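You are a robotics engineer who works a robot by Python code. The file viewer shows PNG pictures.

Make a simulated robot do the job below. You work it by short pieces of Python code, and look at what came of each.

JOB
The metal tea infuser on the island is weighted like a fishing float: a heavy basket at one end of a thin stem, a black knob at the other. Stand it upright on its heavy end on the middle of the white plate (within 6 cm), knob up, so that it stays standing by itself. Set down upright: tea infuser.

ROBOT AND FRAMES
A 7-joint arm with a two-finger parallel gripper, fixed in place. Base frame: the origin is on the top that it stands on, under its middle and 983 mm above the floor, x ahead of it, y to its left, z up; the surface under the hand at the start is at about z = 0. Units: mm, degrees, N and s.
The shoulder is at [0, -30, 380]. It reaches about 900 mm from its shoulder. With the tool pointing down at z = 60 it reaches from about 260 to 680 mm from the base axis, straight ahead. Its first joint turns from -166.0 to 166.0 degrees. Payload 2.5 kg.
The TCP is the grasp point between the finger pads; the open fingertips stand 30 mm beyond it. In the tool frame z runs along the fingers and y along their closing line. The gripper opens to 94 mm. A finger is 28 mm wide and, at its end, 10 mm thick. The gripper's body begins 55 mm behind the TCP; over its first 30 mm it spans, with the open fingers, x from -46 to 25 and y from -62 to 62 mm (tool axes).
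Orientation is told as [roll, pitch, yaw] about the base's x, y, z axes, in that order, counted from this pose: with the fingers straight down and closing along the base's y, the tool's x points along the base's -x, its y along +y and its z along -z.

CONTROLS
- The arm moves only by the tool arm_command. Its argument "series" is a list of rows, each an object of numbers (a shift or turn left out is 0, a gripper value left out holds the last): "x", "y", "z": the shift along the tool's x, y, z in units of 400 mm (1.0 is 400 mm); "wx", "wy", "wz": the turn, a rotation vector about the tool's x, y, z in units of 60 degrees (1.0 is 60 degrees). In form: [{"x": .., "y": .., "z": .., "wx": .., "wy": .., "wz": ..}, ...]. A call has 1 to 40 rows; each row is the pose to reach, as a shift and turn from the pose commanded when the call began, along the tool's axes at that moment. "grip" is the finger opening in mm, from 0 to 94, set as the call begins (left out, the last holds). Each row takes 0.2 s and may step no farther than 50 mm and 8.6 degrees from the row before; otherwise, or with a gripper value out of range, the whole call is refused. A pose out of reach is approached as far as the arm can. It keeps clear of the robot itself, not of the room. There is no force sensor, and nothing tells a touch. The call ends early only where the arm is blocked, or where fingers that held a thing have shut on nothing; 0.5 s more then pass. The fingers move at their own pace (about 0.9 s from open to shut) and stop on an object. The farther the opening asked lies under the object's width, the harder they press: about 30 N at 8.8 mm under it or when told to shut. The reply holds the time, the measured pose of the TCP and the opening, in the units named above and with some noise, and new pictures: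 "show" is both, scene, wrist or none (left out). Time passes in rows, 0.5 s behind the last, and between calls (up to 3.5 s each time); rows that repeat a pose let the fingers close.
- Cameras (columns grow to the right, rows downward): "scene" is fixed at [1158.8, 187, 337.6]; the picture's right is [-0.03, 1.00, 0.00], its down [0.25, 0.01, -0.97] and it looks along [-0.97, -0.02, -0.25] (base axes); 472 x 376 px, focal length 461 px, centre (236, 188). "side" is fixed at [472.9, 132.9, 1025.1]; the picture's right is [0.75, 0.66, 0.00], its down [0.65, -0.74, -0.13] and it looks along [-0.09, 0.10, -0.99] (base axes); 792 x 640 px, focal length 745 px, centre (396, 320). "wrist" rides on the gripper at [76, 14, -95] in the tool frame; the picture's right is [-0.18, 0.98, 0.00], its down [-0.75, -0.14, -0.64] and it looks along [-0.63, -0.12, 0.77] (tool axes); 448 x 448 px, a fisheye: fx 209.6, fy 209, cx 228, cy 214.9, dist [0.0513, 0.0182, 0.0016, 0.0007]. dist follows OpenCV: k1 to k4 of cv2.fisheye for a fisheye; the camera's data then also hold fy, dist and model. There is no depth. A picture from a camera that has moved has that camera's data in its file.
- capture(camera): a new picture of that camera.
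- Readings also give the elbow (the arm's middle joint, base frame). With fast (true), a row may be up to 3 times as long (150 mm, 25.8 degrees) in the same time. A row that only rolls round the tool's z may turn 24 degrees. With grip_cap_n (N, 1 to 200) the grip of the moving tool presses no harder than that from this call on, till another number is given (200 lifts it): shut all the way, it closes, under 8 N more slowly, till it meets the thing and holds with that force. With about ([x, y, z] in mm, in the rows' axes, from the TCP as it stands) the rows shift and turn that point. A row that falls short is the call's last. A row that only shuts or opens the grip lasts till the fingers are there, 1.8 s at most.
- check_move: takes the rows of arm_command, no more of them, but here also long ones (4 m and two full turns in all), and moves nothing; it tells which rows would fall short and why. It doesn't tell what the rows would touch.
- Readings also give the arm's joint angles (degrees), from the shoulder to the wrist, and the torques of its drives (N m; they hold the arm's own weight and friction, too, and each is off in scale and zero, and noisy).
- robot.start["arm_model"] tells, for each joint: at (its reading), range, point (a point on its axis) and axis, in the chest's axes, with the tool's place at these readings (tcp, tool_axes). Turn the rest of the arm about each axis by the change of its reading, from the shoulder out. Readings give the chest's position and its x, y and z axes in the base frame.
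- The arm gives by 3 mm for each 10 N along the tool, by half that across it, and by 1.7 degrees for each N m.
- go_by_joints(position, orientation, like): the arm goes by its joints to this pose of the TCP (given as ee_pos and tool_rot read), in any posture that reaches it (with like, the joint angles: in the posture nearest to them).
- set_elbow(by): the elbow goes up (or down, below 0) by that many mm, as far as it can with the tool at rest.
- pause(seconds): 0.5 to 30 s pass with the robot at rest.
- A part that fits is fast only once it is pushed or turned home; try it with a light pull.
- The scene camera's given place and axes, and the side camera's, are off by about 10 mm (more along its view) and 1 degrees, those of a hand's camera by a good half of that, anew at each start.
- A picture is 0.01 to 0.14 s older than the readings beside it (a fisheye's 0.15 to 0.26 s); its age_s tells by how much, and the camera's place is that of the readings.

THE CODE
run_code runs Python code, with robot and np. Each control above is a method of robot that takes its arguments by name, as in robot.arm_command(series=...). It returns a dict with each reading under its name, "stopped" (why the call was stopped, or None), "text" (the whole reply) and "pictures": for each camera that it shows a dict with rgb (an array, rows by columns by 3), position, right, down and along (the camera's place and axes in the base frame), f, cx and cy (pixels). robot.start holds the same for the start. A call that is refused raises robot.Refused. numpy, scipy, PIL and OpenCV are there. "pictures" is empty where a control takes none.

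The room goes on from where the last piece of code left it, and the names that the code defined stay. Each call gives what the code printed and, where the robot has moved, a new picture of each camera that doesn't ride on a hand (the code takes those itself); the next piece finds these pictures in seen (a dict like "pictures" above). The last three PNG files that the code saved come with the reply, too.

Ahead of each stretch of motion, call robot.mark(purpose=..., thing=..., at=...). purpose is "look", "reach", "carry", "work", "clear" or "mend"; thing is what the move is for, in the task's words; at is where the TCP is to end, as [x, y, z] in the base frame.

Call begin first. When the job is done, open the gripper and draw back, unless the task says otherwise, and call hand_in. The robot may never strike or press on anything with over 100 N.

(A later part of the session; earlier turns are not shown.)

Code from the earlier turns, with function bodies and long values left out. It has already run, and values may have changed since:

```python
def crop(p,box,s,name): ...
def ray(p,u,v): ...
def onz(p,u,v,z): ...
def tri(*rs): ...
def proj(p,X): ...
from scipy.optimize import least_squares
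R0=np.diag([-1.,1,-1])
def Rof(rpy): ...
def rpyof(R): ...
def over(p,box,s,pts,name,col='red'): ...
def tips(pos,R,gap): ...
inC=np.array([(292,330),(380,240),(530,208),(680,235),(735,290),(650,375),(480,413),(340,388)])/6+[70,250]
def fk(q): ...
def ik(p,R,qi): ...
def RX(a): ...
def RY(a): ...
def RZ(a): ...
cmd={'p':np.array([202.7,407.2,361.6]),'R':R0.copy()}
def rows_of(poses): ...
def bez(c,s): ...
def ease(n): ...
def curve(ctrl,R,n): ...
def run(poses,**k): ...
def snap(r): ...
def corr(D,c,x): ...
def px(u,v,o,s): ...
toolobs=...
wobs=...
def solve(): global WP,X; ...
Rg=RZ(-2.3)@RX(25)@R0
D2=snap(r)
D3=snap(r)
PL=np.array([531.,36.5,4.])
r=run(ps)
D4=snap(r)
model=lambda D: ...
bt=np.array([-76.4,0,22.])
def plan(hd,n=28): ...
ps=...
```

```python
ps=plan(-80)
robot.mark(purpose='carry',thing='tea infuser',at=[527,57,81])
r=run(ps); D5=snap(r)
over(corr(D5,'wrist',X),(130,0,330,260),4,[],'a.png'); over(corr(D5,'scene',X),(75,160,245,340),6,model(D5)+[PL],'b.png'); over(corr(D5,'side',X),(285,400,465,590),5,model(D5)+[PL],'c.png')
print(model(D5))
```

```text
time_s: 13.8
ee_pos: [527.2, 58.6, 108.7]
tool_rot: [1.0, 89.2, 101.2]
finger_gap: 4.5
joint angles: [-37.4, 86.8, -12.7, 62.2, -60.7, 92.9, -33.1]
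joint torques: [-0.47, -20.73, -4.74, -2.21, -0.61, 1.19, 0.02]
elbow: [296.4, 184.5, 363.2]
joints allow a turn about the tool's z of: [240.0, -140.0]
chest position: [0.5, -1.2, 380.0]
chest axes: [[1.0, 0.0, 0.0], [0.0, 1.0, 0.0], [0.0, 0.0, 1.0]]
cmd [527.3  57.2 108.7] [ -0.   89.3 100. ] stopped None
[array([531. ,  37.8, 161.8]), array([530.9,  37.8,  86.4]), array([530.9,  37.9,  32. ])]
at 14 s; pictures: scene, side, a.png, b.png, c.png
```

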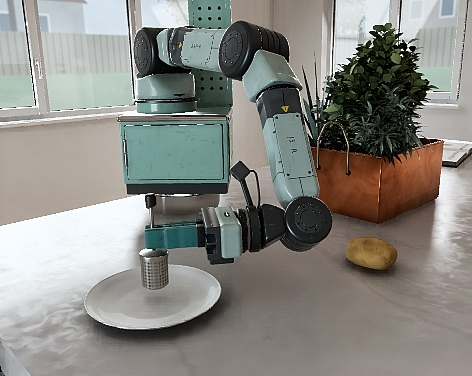

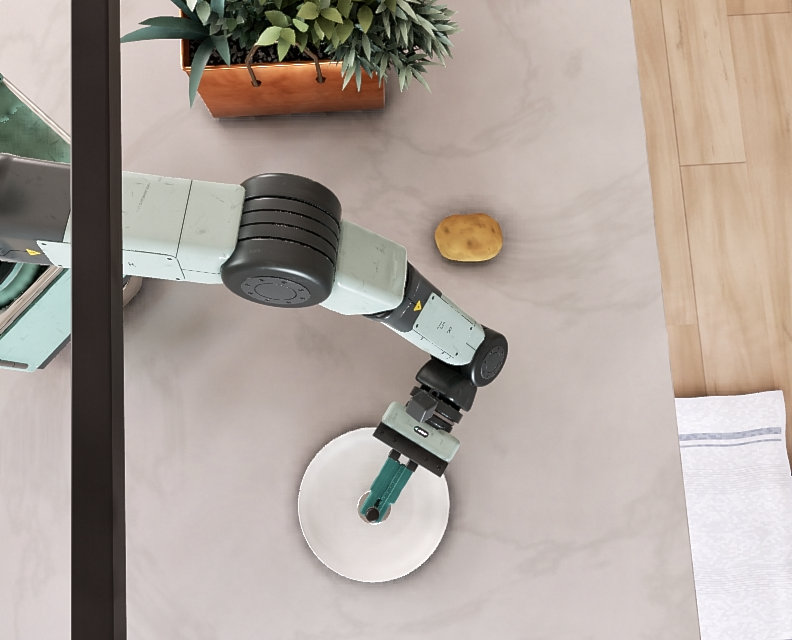

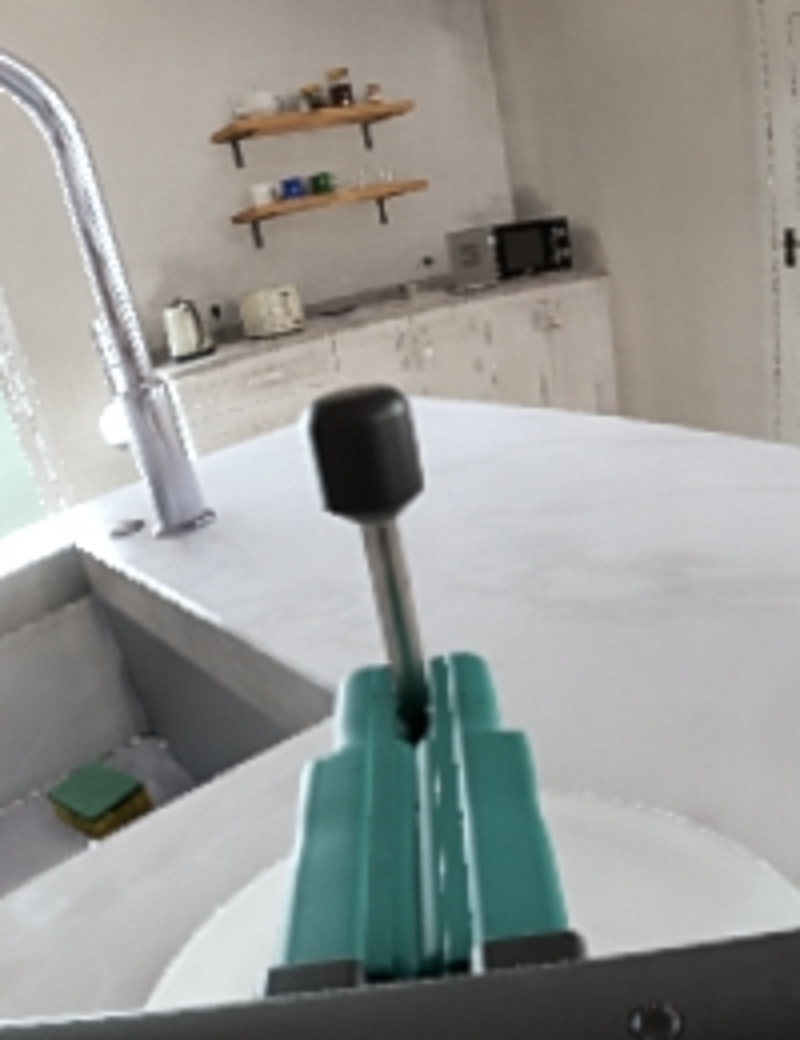

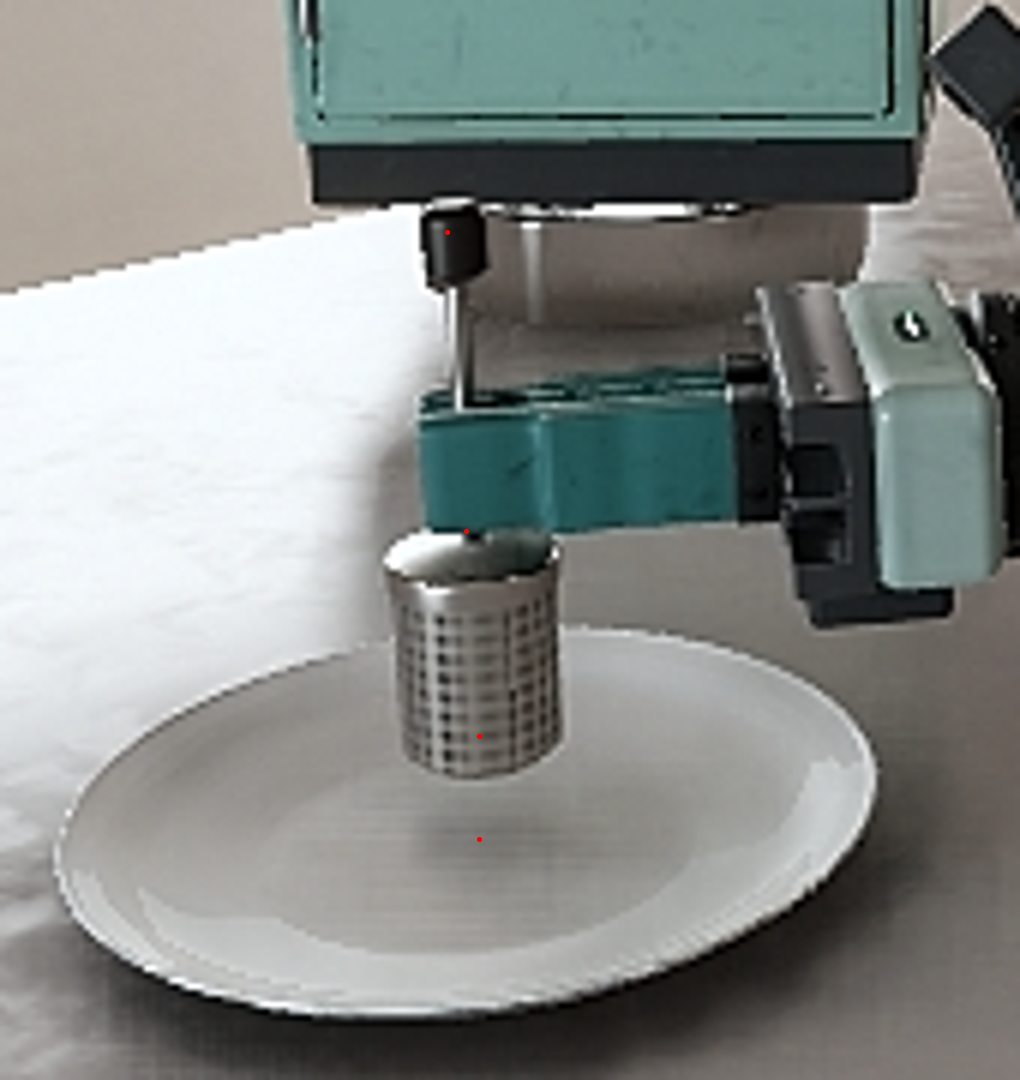

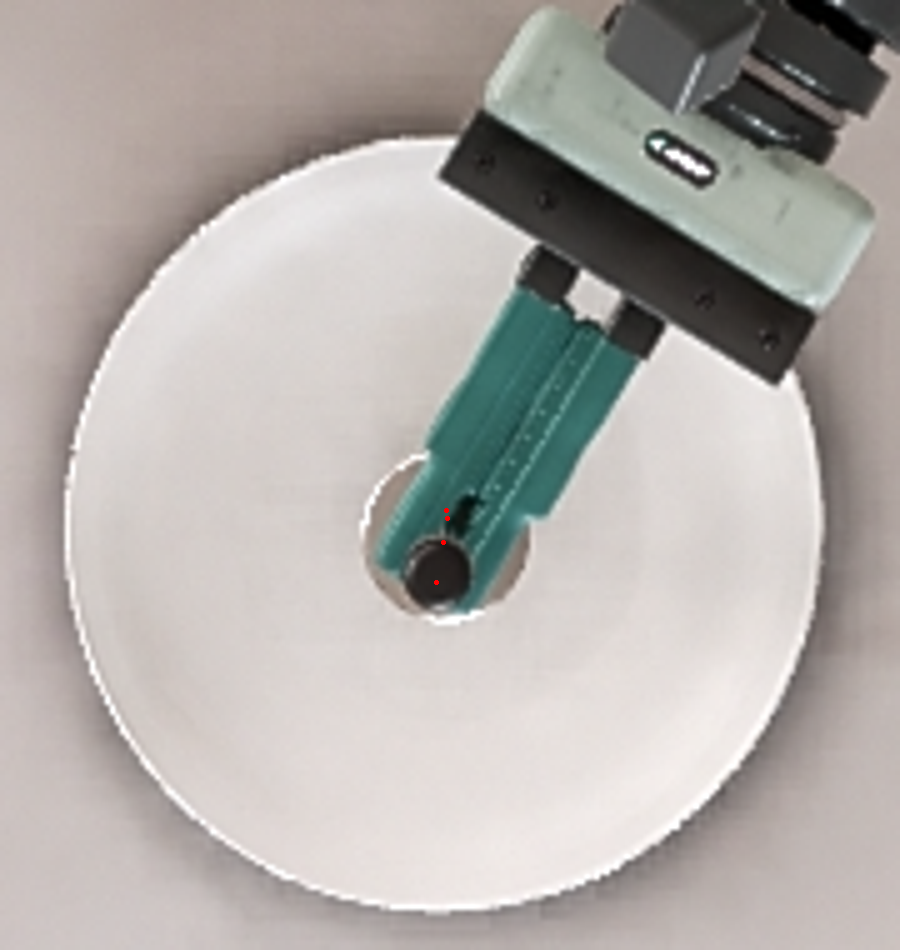

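```python
wobs['knob5']=[(D5,'scene',px(455,245,(75,160),6),.7),(D5,'side',px(438,571,(285,400),5),.7),(D5,'wrist',px(365,451,(130,0),4),1)]
toolobs+= [(D5,'scene',(14,-12.2,30),px(417,420,(75,160),6),1),(D5,'scene',(-14,-12.2,30),px(424,533,(75,160),6),1),(D5,'side',(14,12.2,30),px(376,567,(285,400),5),1),(D5,'side',(14,-12.2,30),px(466,620,(285,400),5),1)]
solve()
cc=corr(D5,'scene',X); cs=corr(D5,'side',X)
for z in(0,3,6):
    q=np.array([onz(cc,*u,z) for u in inC])[:,:2]; print(z,least_squares(lambda a:np.hypot(*(q-a[:2]).T)-a[2],[520,30,100]).x)
L=onz(cs,*px(445,538,(285,400),5),82); print('lid',L)
th=np.linspace(0,2*np.pi,24,endpoint=False)
circ=lambda c,r,z:[np.array([c[0]+r*np.cos(t),c[1]+r*np.sin(t),z]) for t in th]
over(cc,(110,230,200,330),10,circ(L,19.3,32)+circ(L,21,81)+circ(X[18:20],53,4),'b.png')
```

```text
[[-6.   4.3 -7.5  0.3 -0.5  0.3]
 [-1.6 -9.   5.9 -0.6 -0.8  0.7]
 [ 0.9  3.8 -0.2 -0.   0.4 -0.2]] plate [531.9  36.5  19.9  99.6]
{'knob': array([155.5, 391.8,  21.4]), 'lid': array([230.9, 389.9,  16.2]), 'bottom': array([285.1, 387.4,  19.8]), 'potato': array([389.4, 390.6,  20.8]), 'c1': array([172.1, 460.2,   0. ]), 'c2': array([ -0.9, 286.4,  -0. ]), 'h1': array([114.8, 401.3, 102.2]), 'knob5': array([530.8,  39.7, 162.7])}
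[-1.5  1.1 -1.5  0.4 -0.7  0.4 -0.2 -1.3  0.5 -0.7 -1.   0.9  0.1  0.5
 -0.  -0.   0.5 -0.3 -1.2  1.1  0.2  1.3 -0.6  1.1 -0.5  0.7  1.5 -2.5
 -0.9 -1.4 -0.3  0.2 -0.5 -0.6  1.3 -0.7  0.3  0.4 -0.3  0.3  0.1 -0.1
 -0.2  0.5 -0.1  0.4  0.3  0.1 -0.2 -0.6 -0.6 -0.1  0.1  0.1 -0.   0.6
  0.1 -1.4 -0.   1.1  0.1  0.  -0.1 -0.1  0.2  0.1  0.1 -0.2 -0.3  0.4
  0.2 -0.2 -0.5 -0.6  0.5  0.6  0.9  0.2 -0.2 -0.4  0.2  0.   0.1 -0.
 -0.2 -0.1 -0.   0.1 -0.1 -0.3  0.1 -0.1 -1.   0.6  0.5  0.5  0.5  0.3
  0.3 -0.8  0.4 -0.   0.5 -0.5  0.  -0.2  0.1 -0.   0.1  0.2 -0.2 -0.1
  0.2 -0.1]
sd [1.3 1.  1.3 0.6 0.7 0.8 1.6 1.5 1.3 2.8 1.7 1.3 1.3]
0 [520.5  34.5  53.8]
3 [526.   35.8  53.3]
6 [531.4  37.1  52.8]
lid [531.2  38.3  82. ]
at 14 s; pictures: b.png
```

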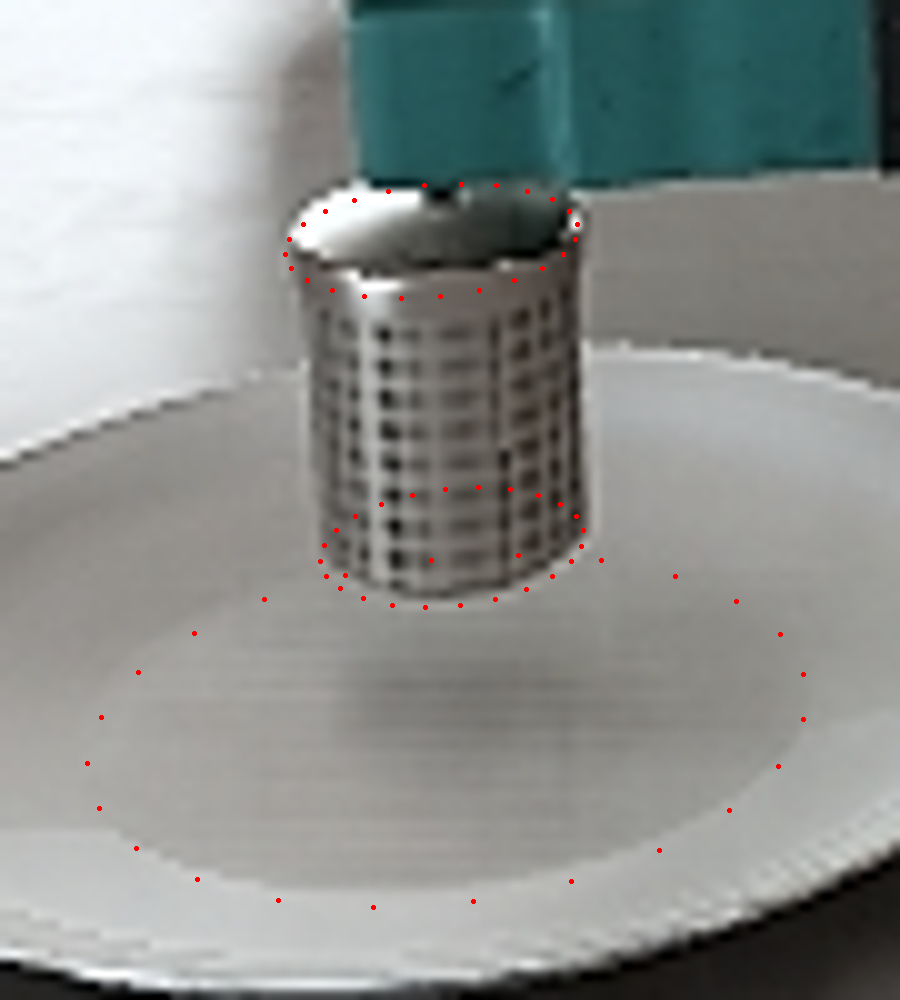

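```python
tgt=cmd['p']+[0.5,-1.5,-27.5]
robot.mark(purpose='carry',thing='tea infuser',at=[float(v) for v in tgt])
r=run(curve([tgt],cmd['R'],6)); D6=snap(r)
over(corr(D6,'wrist',X),(130,0,330,260),4,[],'a.png'); over(corr(D6,'scene',X),(110,230,200,330),10,[],'b.png')
print(model(D6))
```

```text
time_s: 15.2
ee_pos: [529.3, 58.7, 81.3]
tool_rot: [-10.9, 89.2, 89.1]
finger_gap: 4.5
joint angles: [-36.7, 91.5, -12.6, 56.4, -60.2, 93.8, -33.8]
joint torques: [-0.78, -19.81, -4.17, -1.41, -0.11, 0.53, -0.05]
elbow: [297.3, 181.0, 334.8]
joints allow a turn about the tool's z of: [230.0, -140.0]
chest position: [0.5, -1.2, 380.0]
chest axes: [[1.0, 0.0, 0.0001], [0.0, 1.0, 0.0], [-0.0001, 0.0, 1.0]]
cmd [527.8  55.7  81.2] [ -0.   89.3 100. ] stopped None
[array([532.8,  37.9, 134.4]), array([533. ,  37.9,  59. ]), array([533.2,  38. ,   4.6])]
at 15 s; pictures: scene, side, a.png, b.png
```

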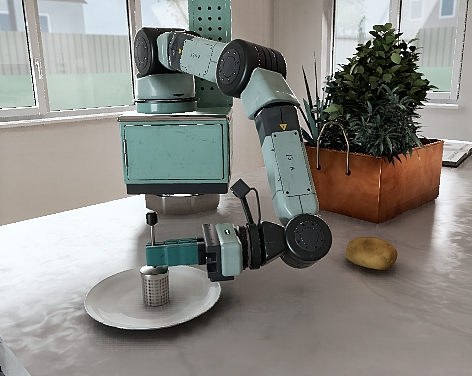

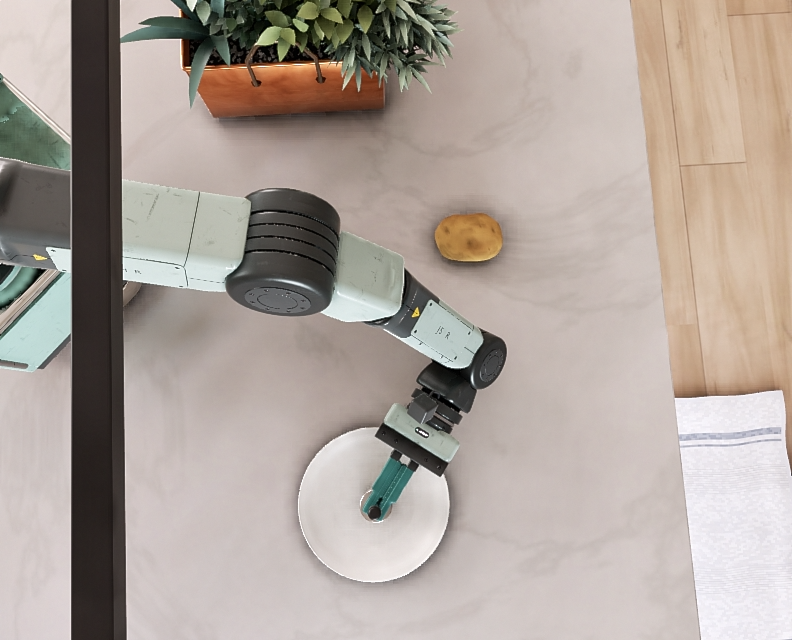

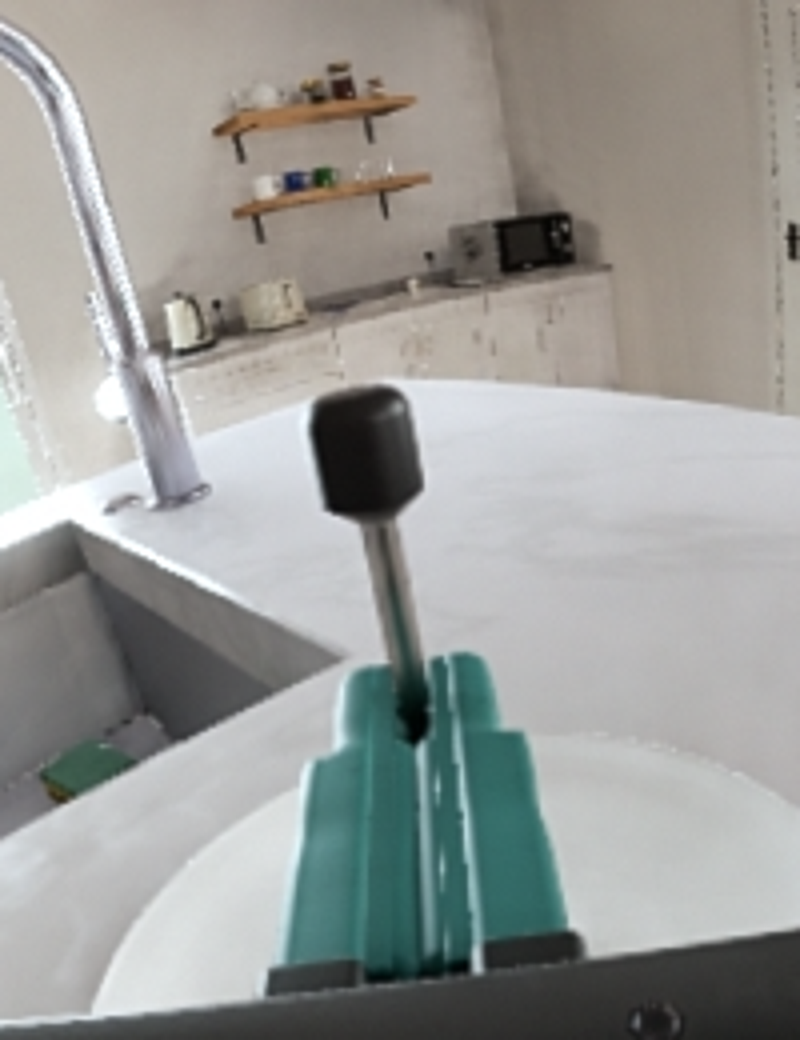

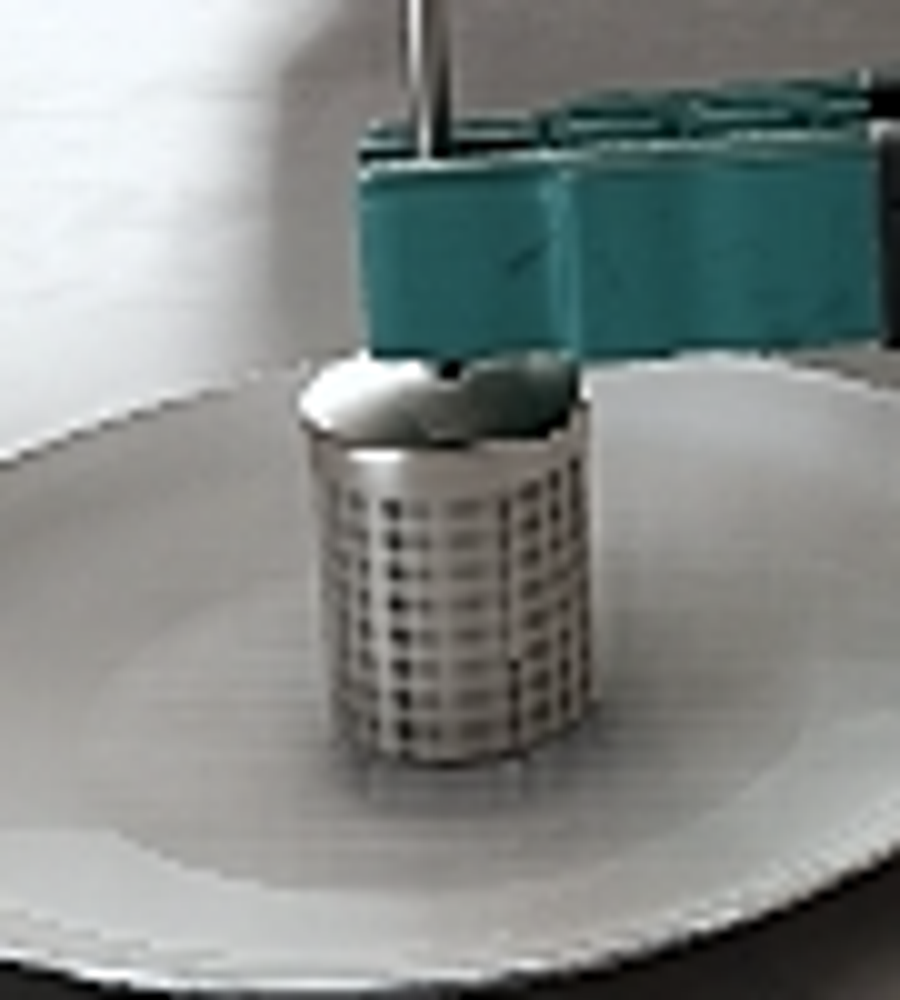

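```python
back=cmd['p']-95*cmd['R'][:,2]+[-15,0,95]
robot.mark(purpose='clear',thing='tea infuser',at=[float(v) for v in back])
r=run([(cmd['p'],cmd['R'])],grip=40); D7=snap(r)
over(corr(D7,'wrist',X),(130,0,330,260),4,[],'a.png'); over(corr(D7,'scene',X),(110,200,200,330),8,[],'b.png')
```

```text
time_s: 16.0
ee_pos: [528.2, 57.3, 81.3]
tool_rot: [-15.2, 89.2, 85.0]
finger_gap: 39.5
joint angles: [-36.8, 91.7, -12.6, 56.3, -60.2, 93.8, -33.7]
joint torques: [-0.05, -22.34, -4.47, -1.18, -0.67, 0.93, 0.05]
elbow: [295.2, 180.1, 332.1]
joints allow a turn about the tool's z of: [230.0, -140.0]
chest position: [0.5, -1.2, 380.0]
chest axes: [[1.0, 0.0, 0.0], [0.0, 1.0, 0.0], [0.0, 0.0, 1.0]]
cmd [527.8  55.7  81.2] [ -0.   89.3 100. ] stopped None
at 16 s; pictures: scene, side, a.png, b.png
```

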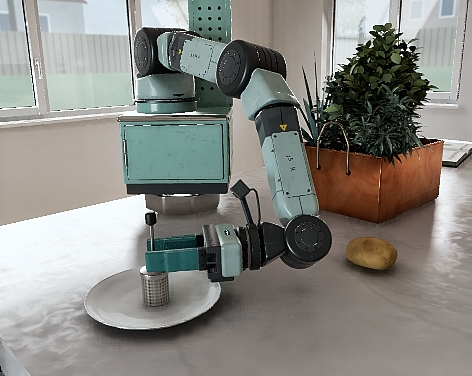

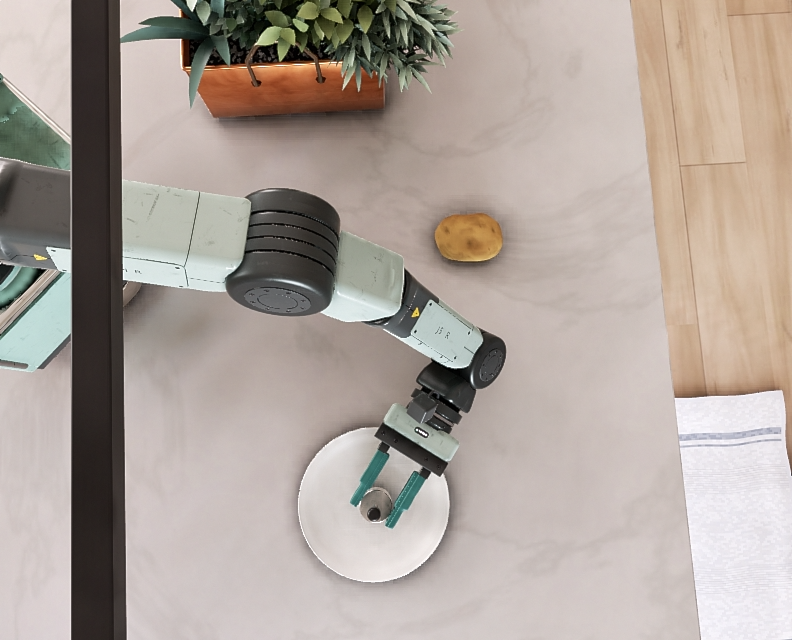

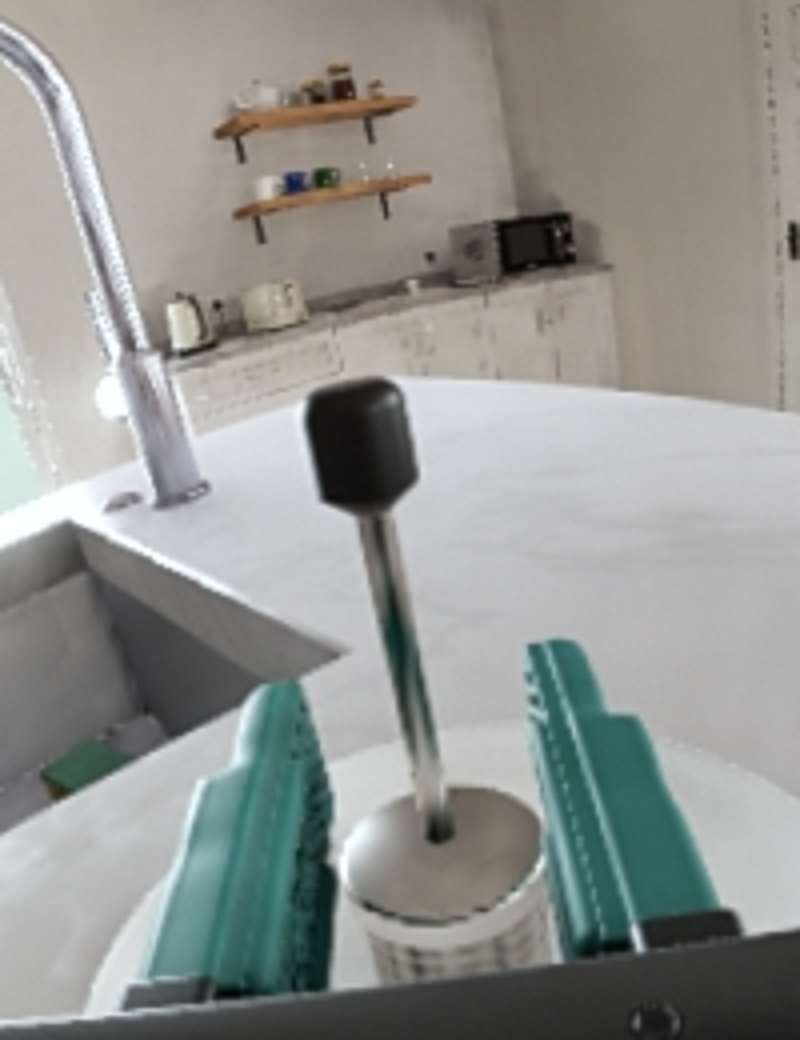

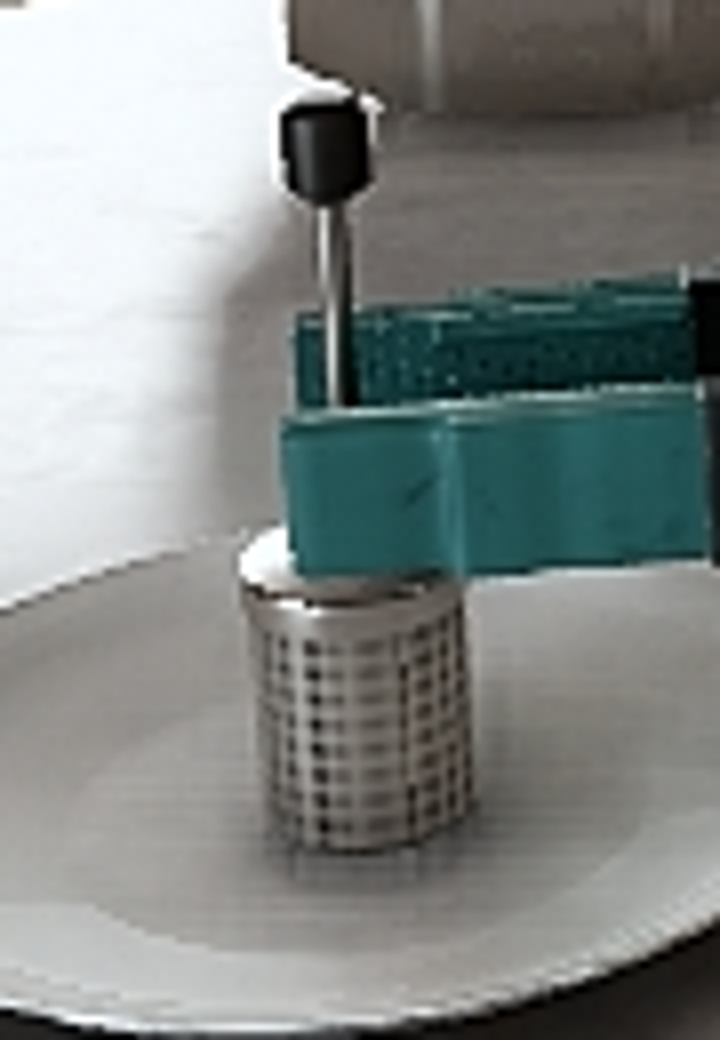

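```python
ps=curve([cmd['p']-60*cmd['R'][:,2]+[0,0,18],back],cmd['R'],8)
r=run(ps,grip=94); D8=snap(r)
over(corr(D8,'scene',X),(75,180,245,340),6,[],'a.png'); over(corr(D8,'side',X),(285,415,465,595),5,[np.r_[X[18:20],6],np.r_[X[18:20],135]],'b.png')
```

```text
time_s: 17.9
ee_pos: [496.7, 152.6, 177.6]
tool_rot: [-16.0, 89.1, 84.3]
finger_gap: 93.7
joint angles: [-45.3, 80.0, -10.7, 61.7, -56.9, 102.2, -37.5]
joint torques: [-0.25, -21.04, -4.45, -3.19, -0.65, 1.03, -0.04]
elbow: [263.0, 227.1, 408.0]
joints allow a turn about the tool's z of: [250.0, -140.0]
chest position: [0.5, -1.2, 380.0]
chest axes: [[1.0, 0.0, 0.0], [0.0, 1.0, 0.0], [0.0, 0.0, 1.0]]
cmd [496.3 149.3 177.3] [ -0.   89.3 100. ] stopped None
at 18 s; pictures: scene, side, a.png, b.png
```

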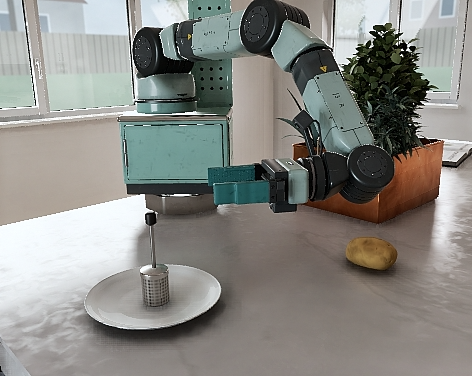

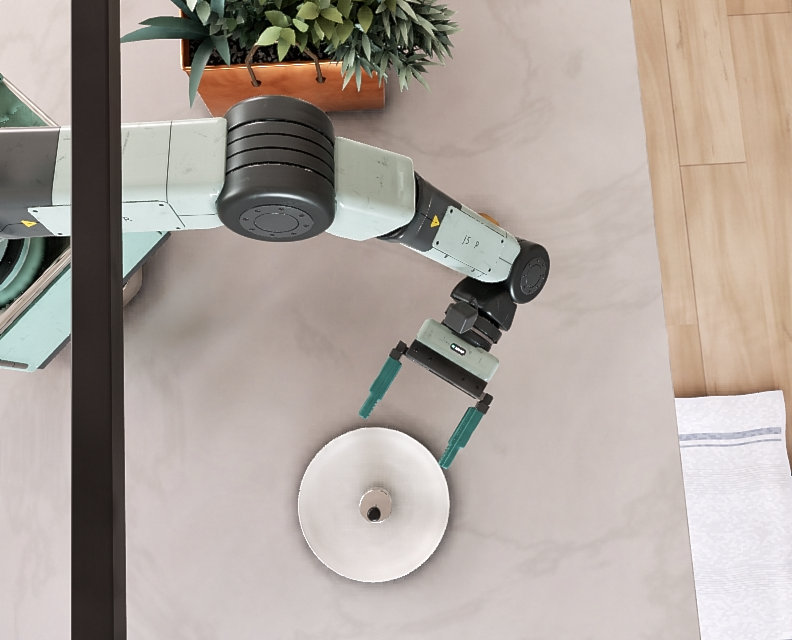

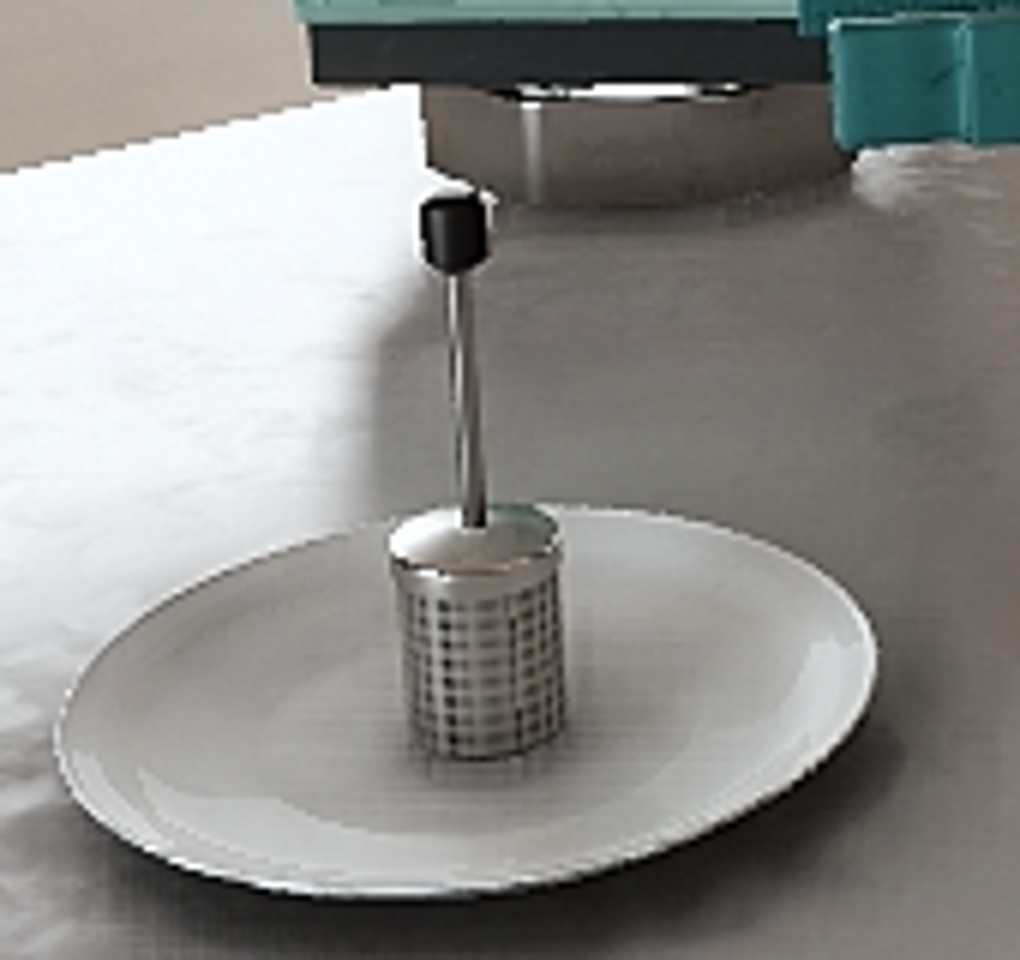

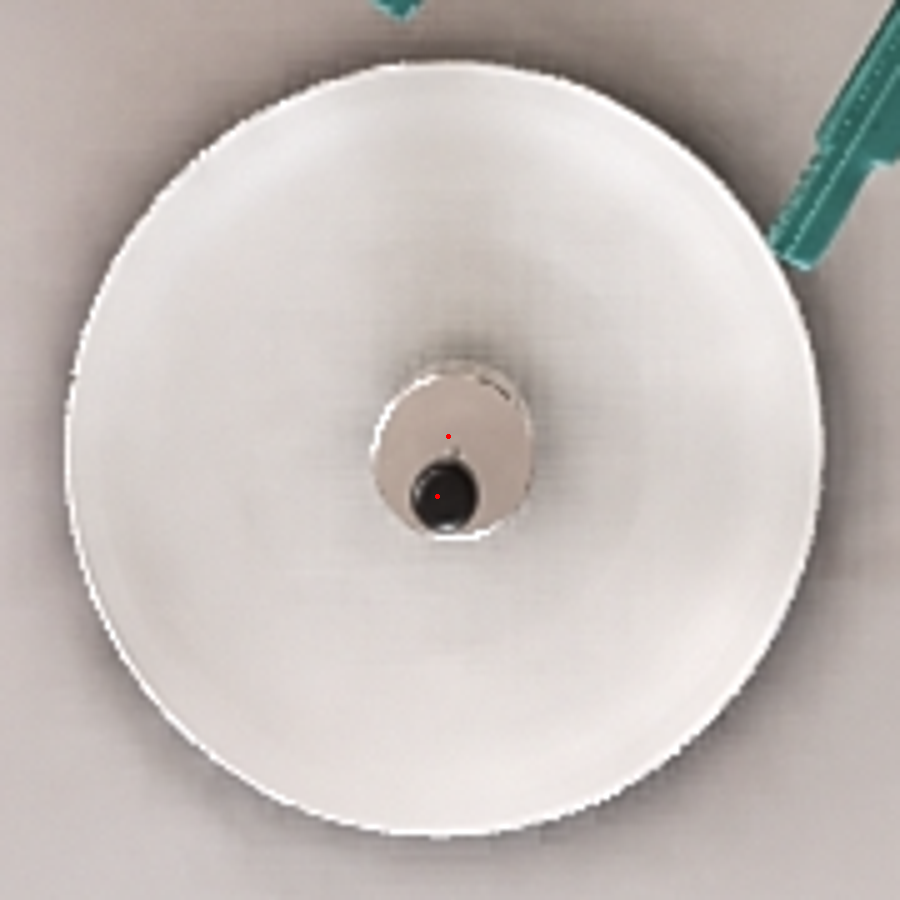

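Request:
hand_in()

```text
Handed in.
```

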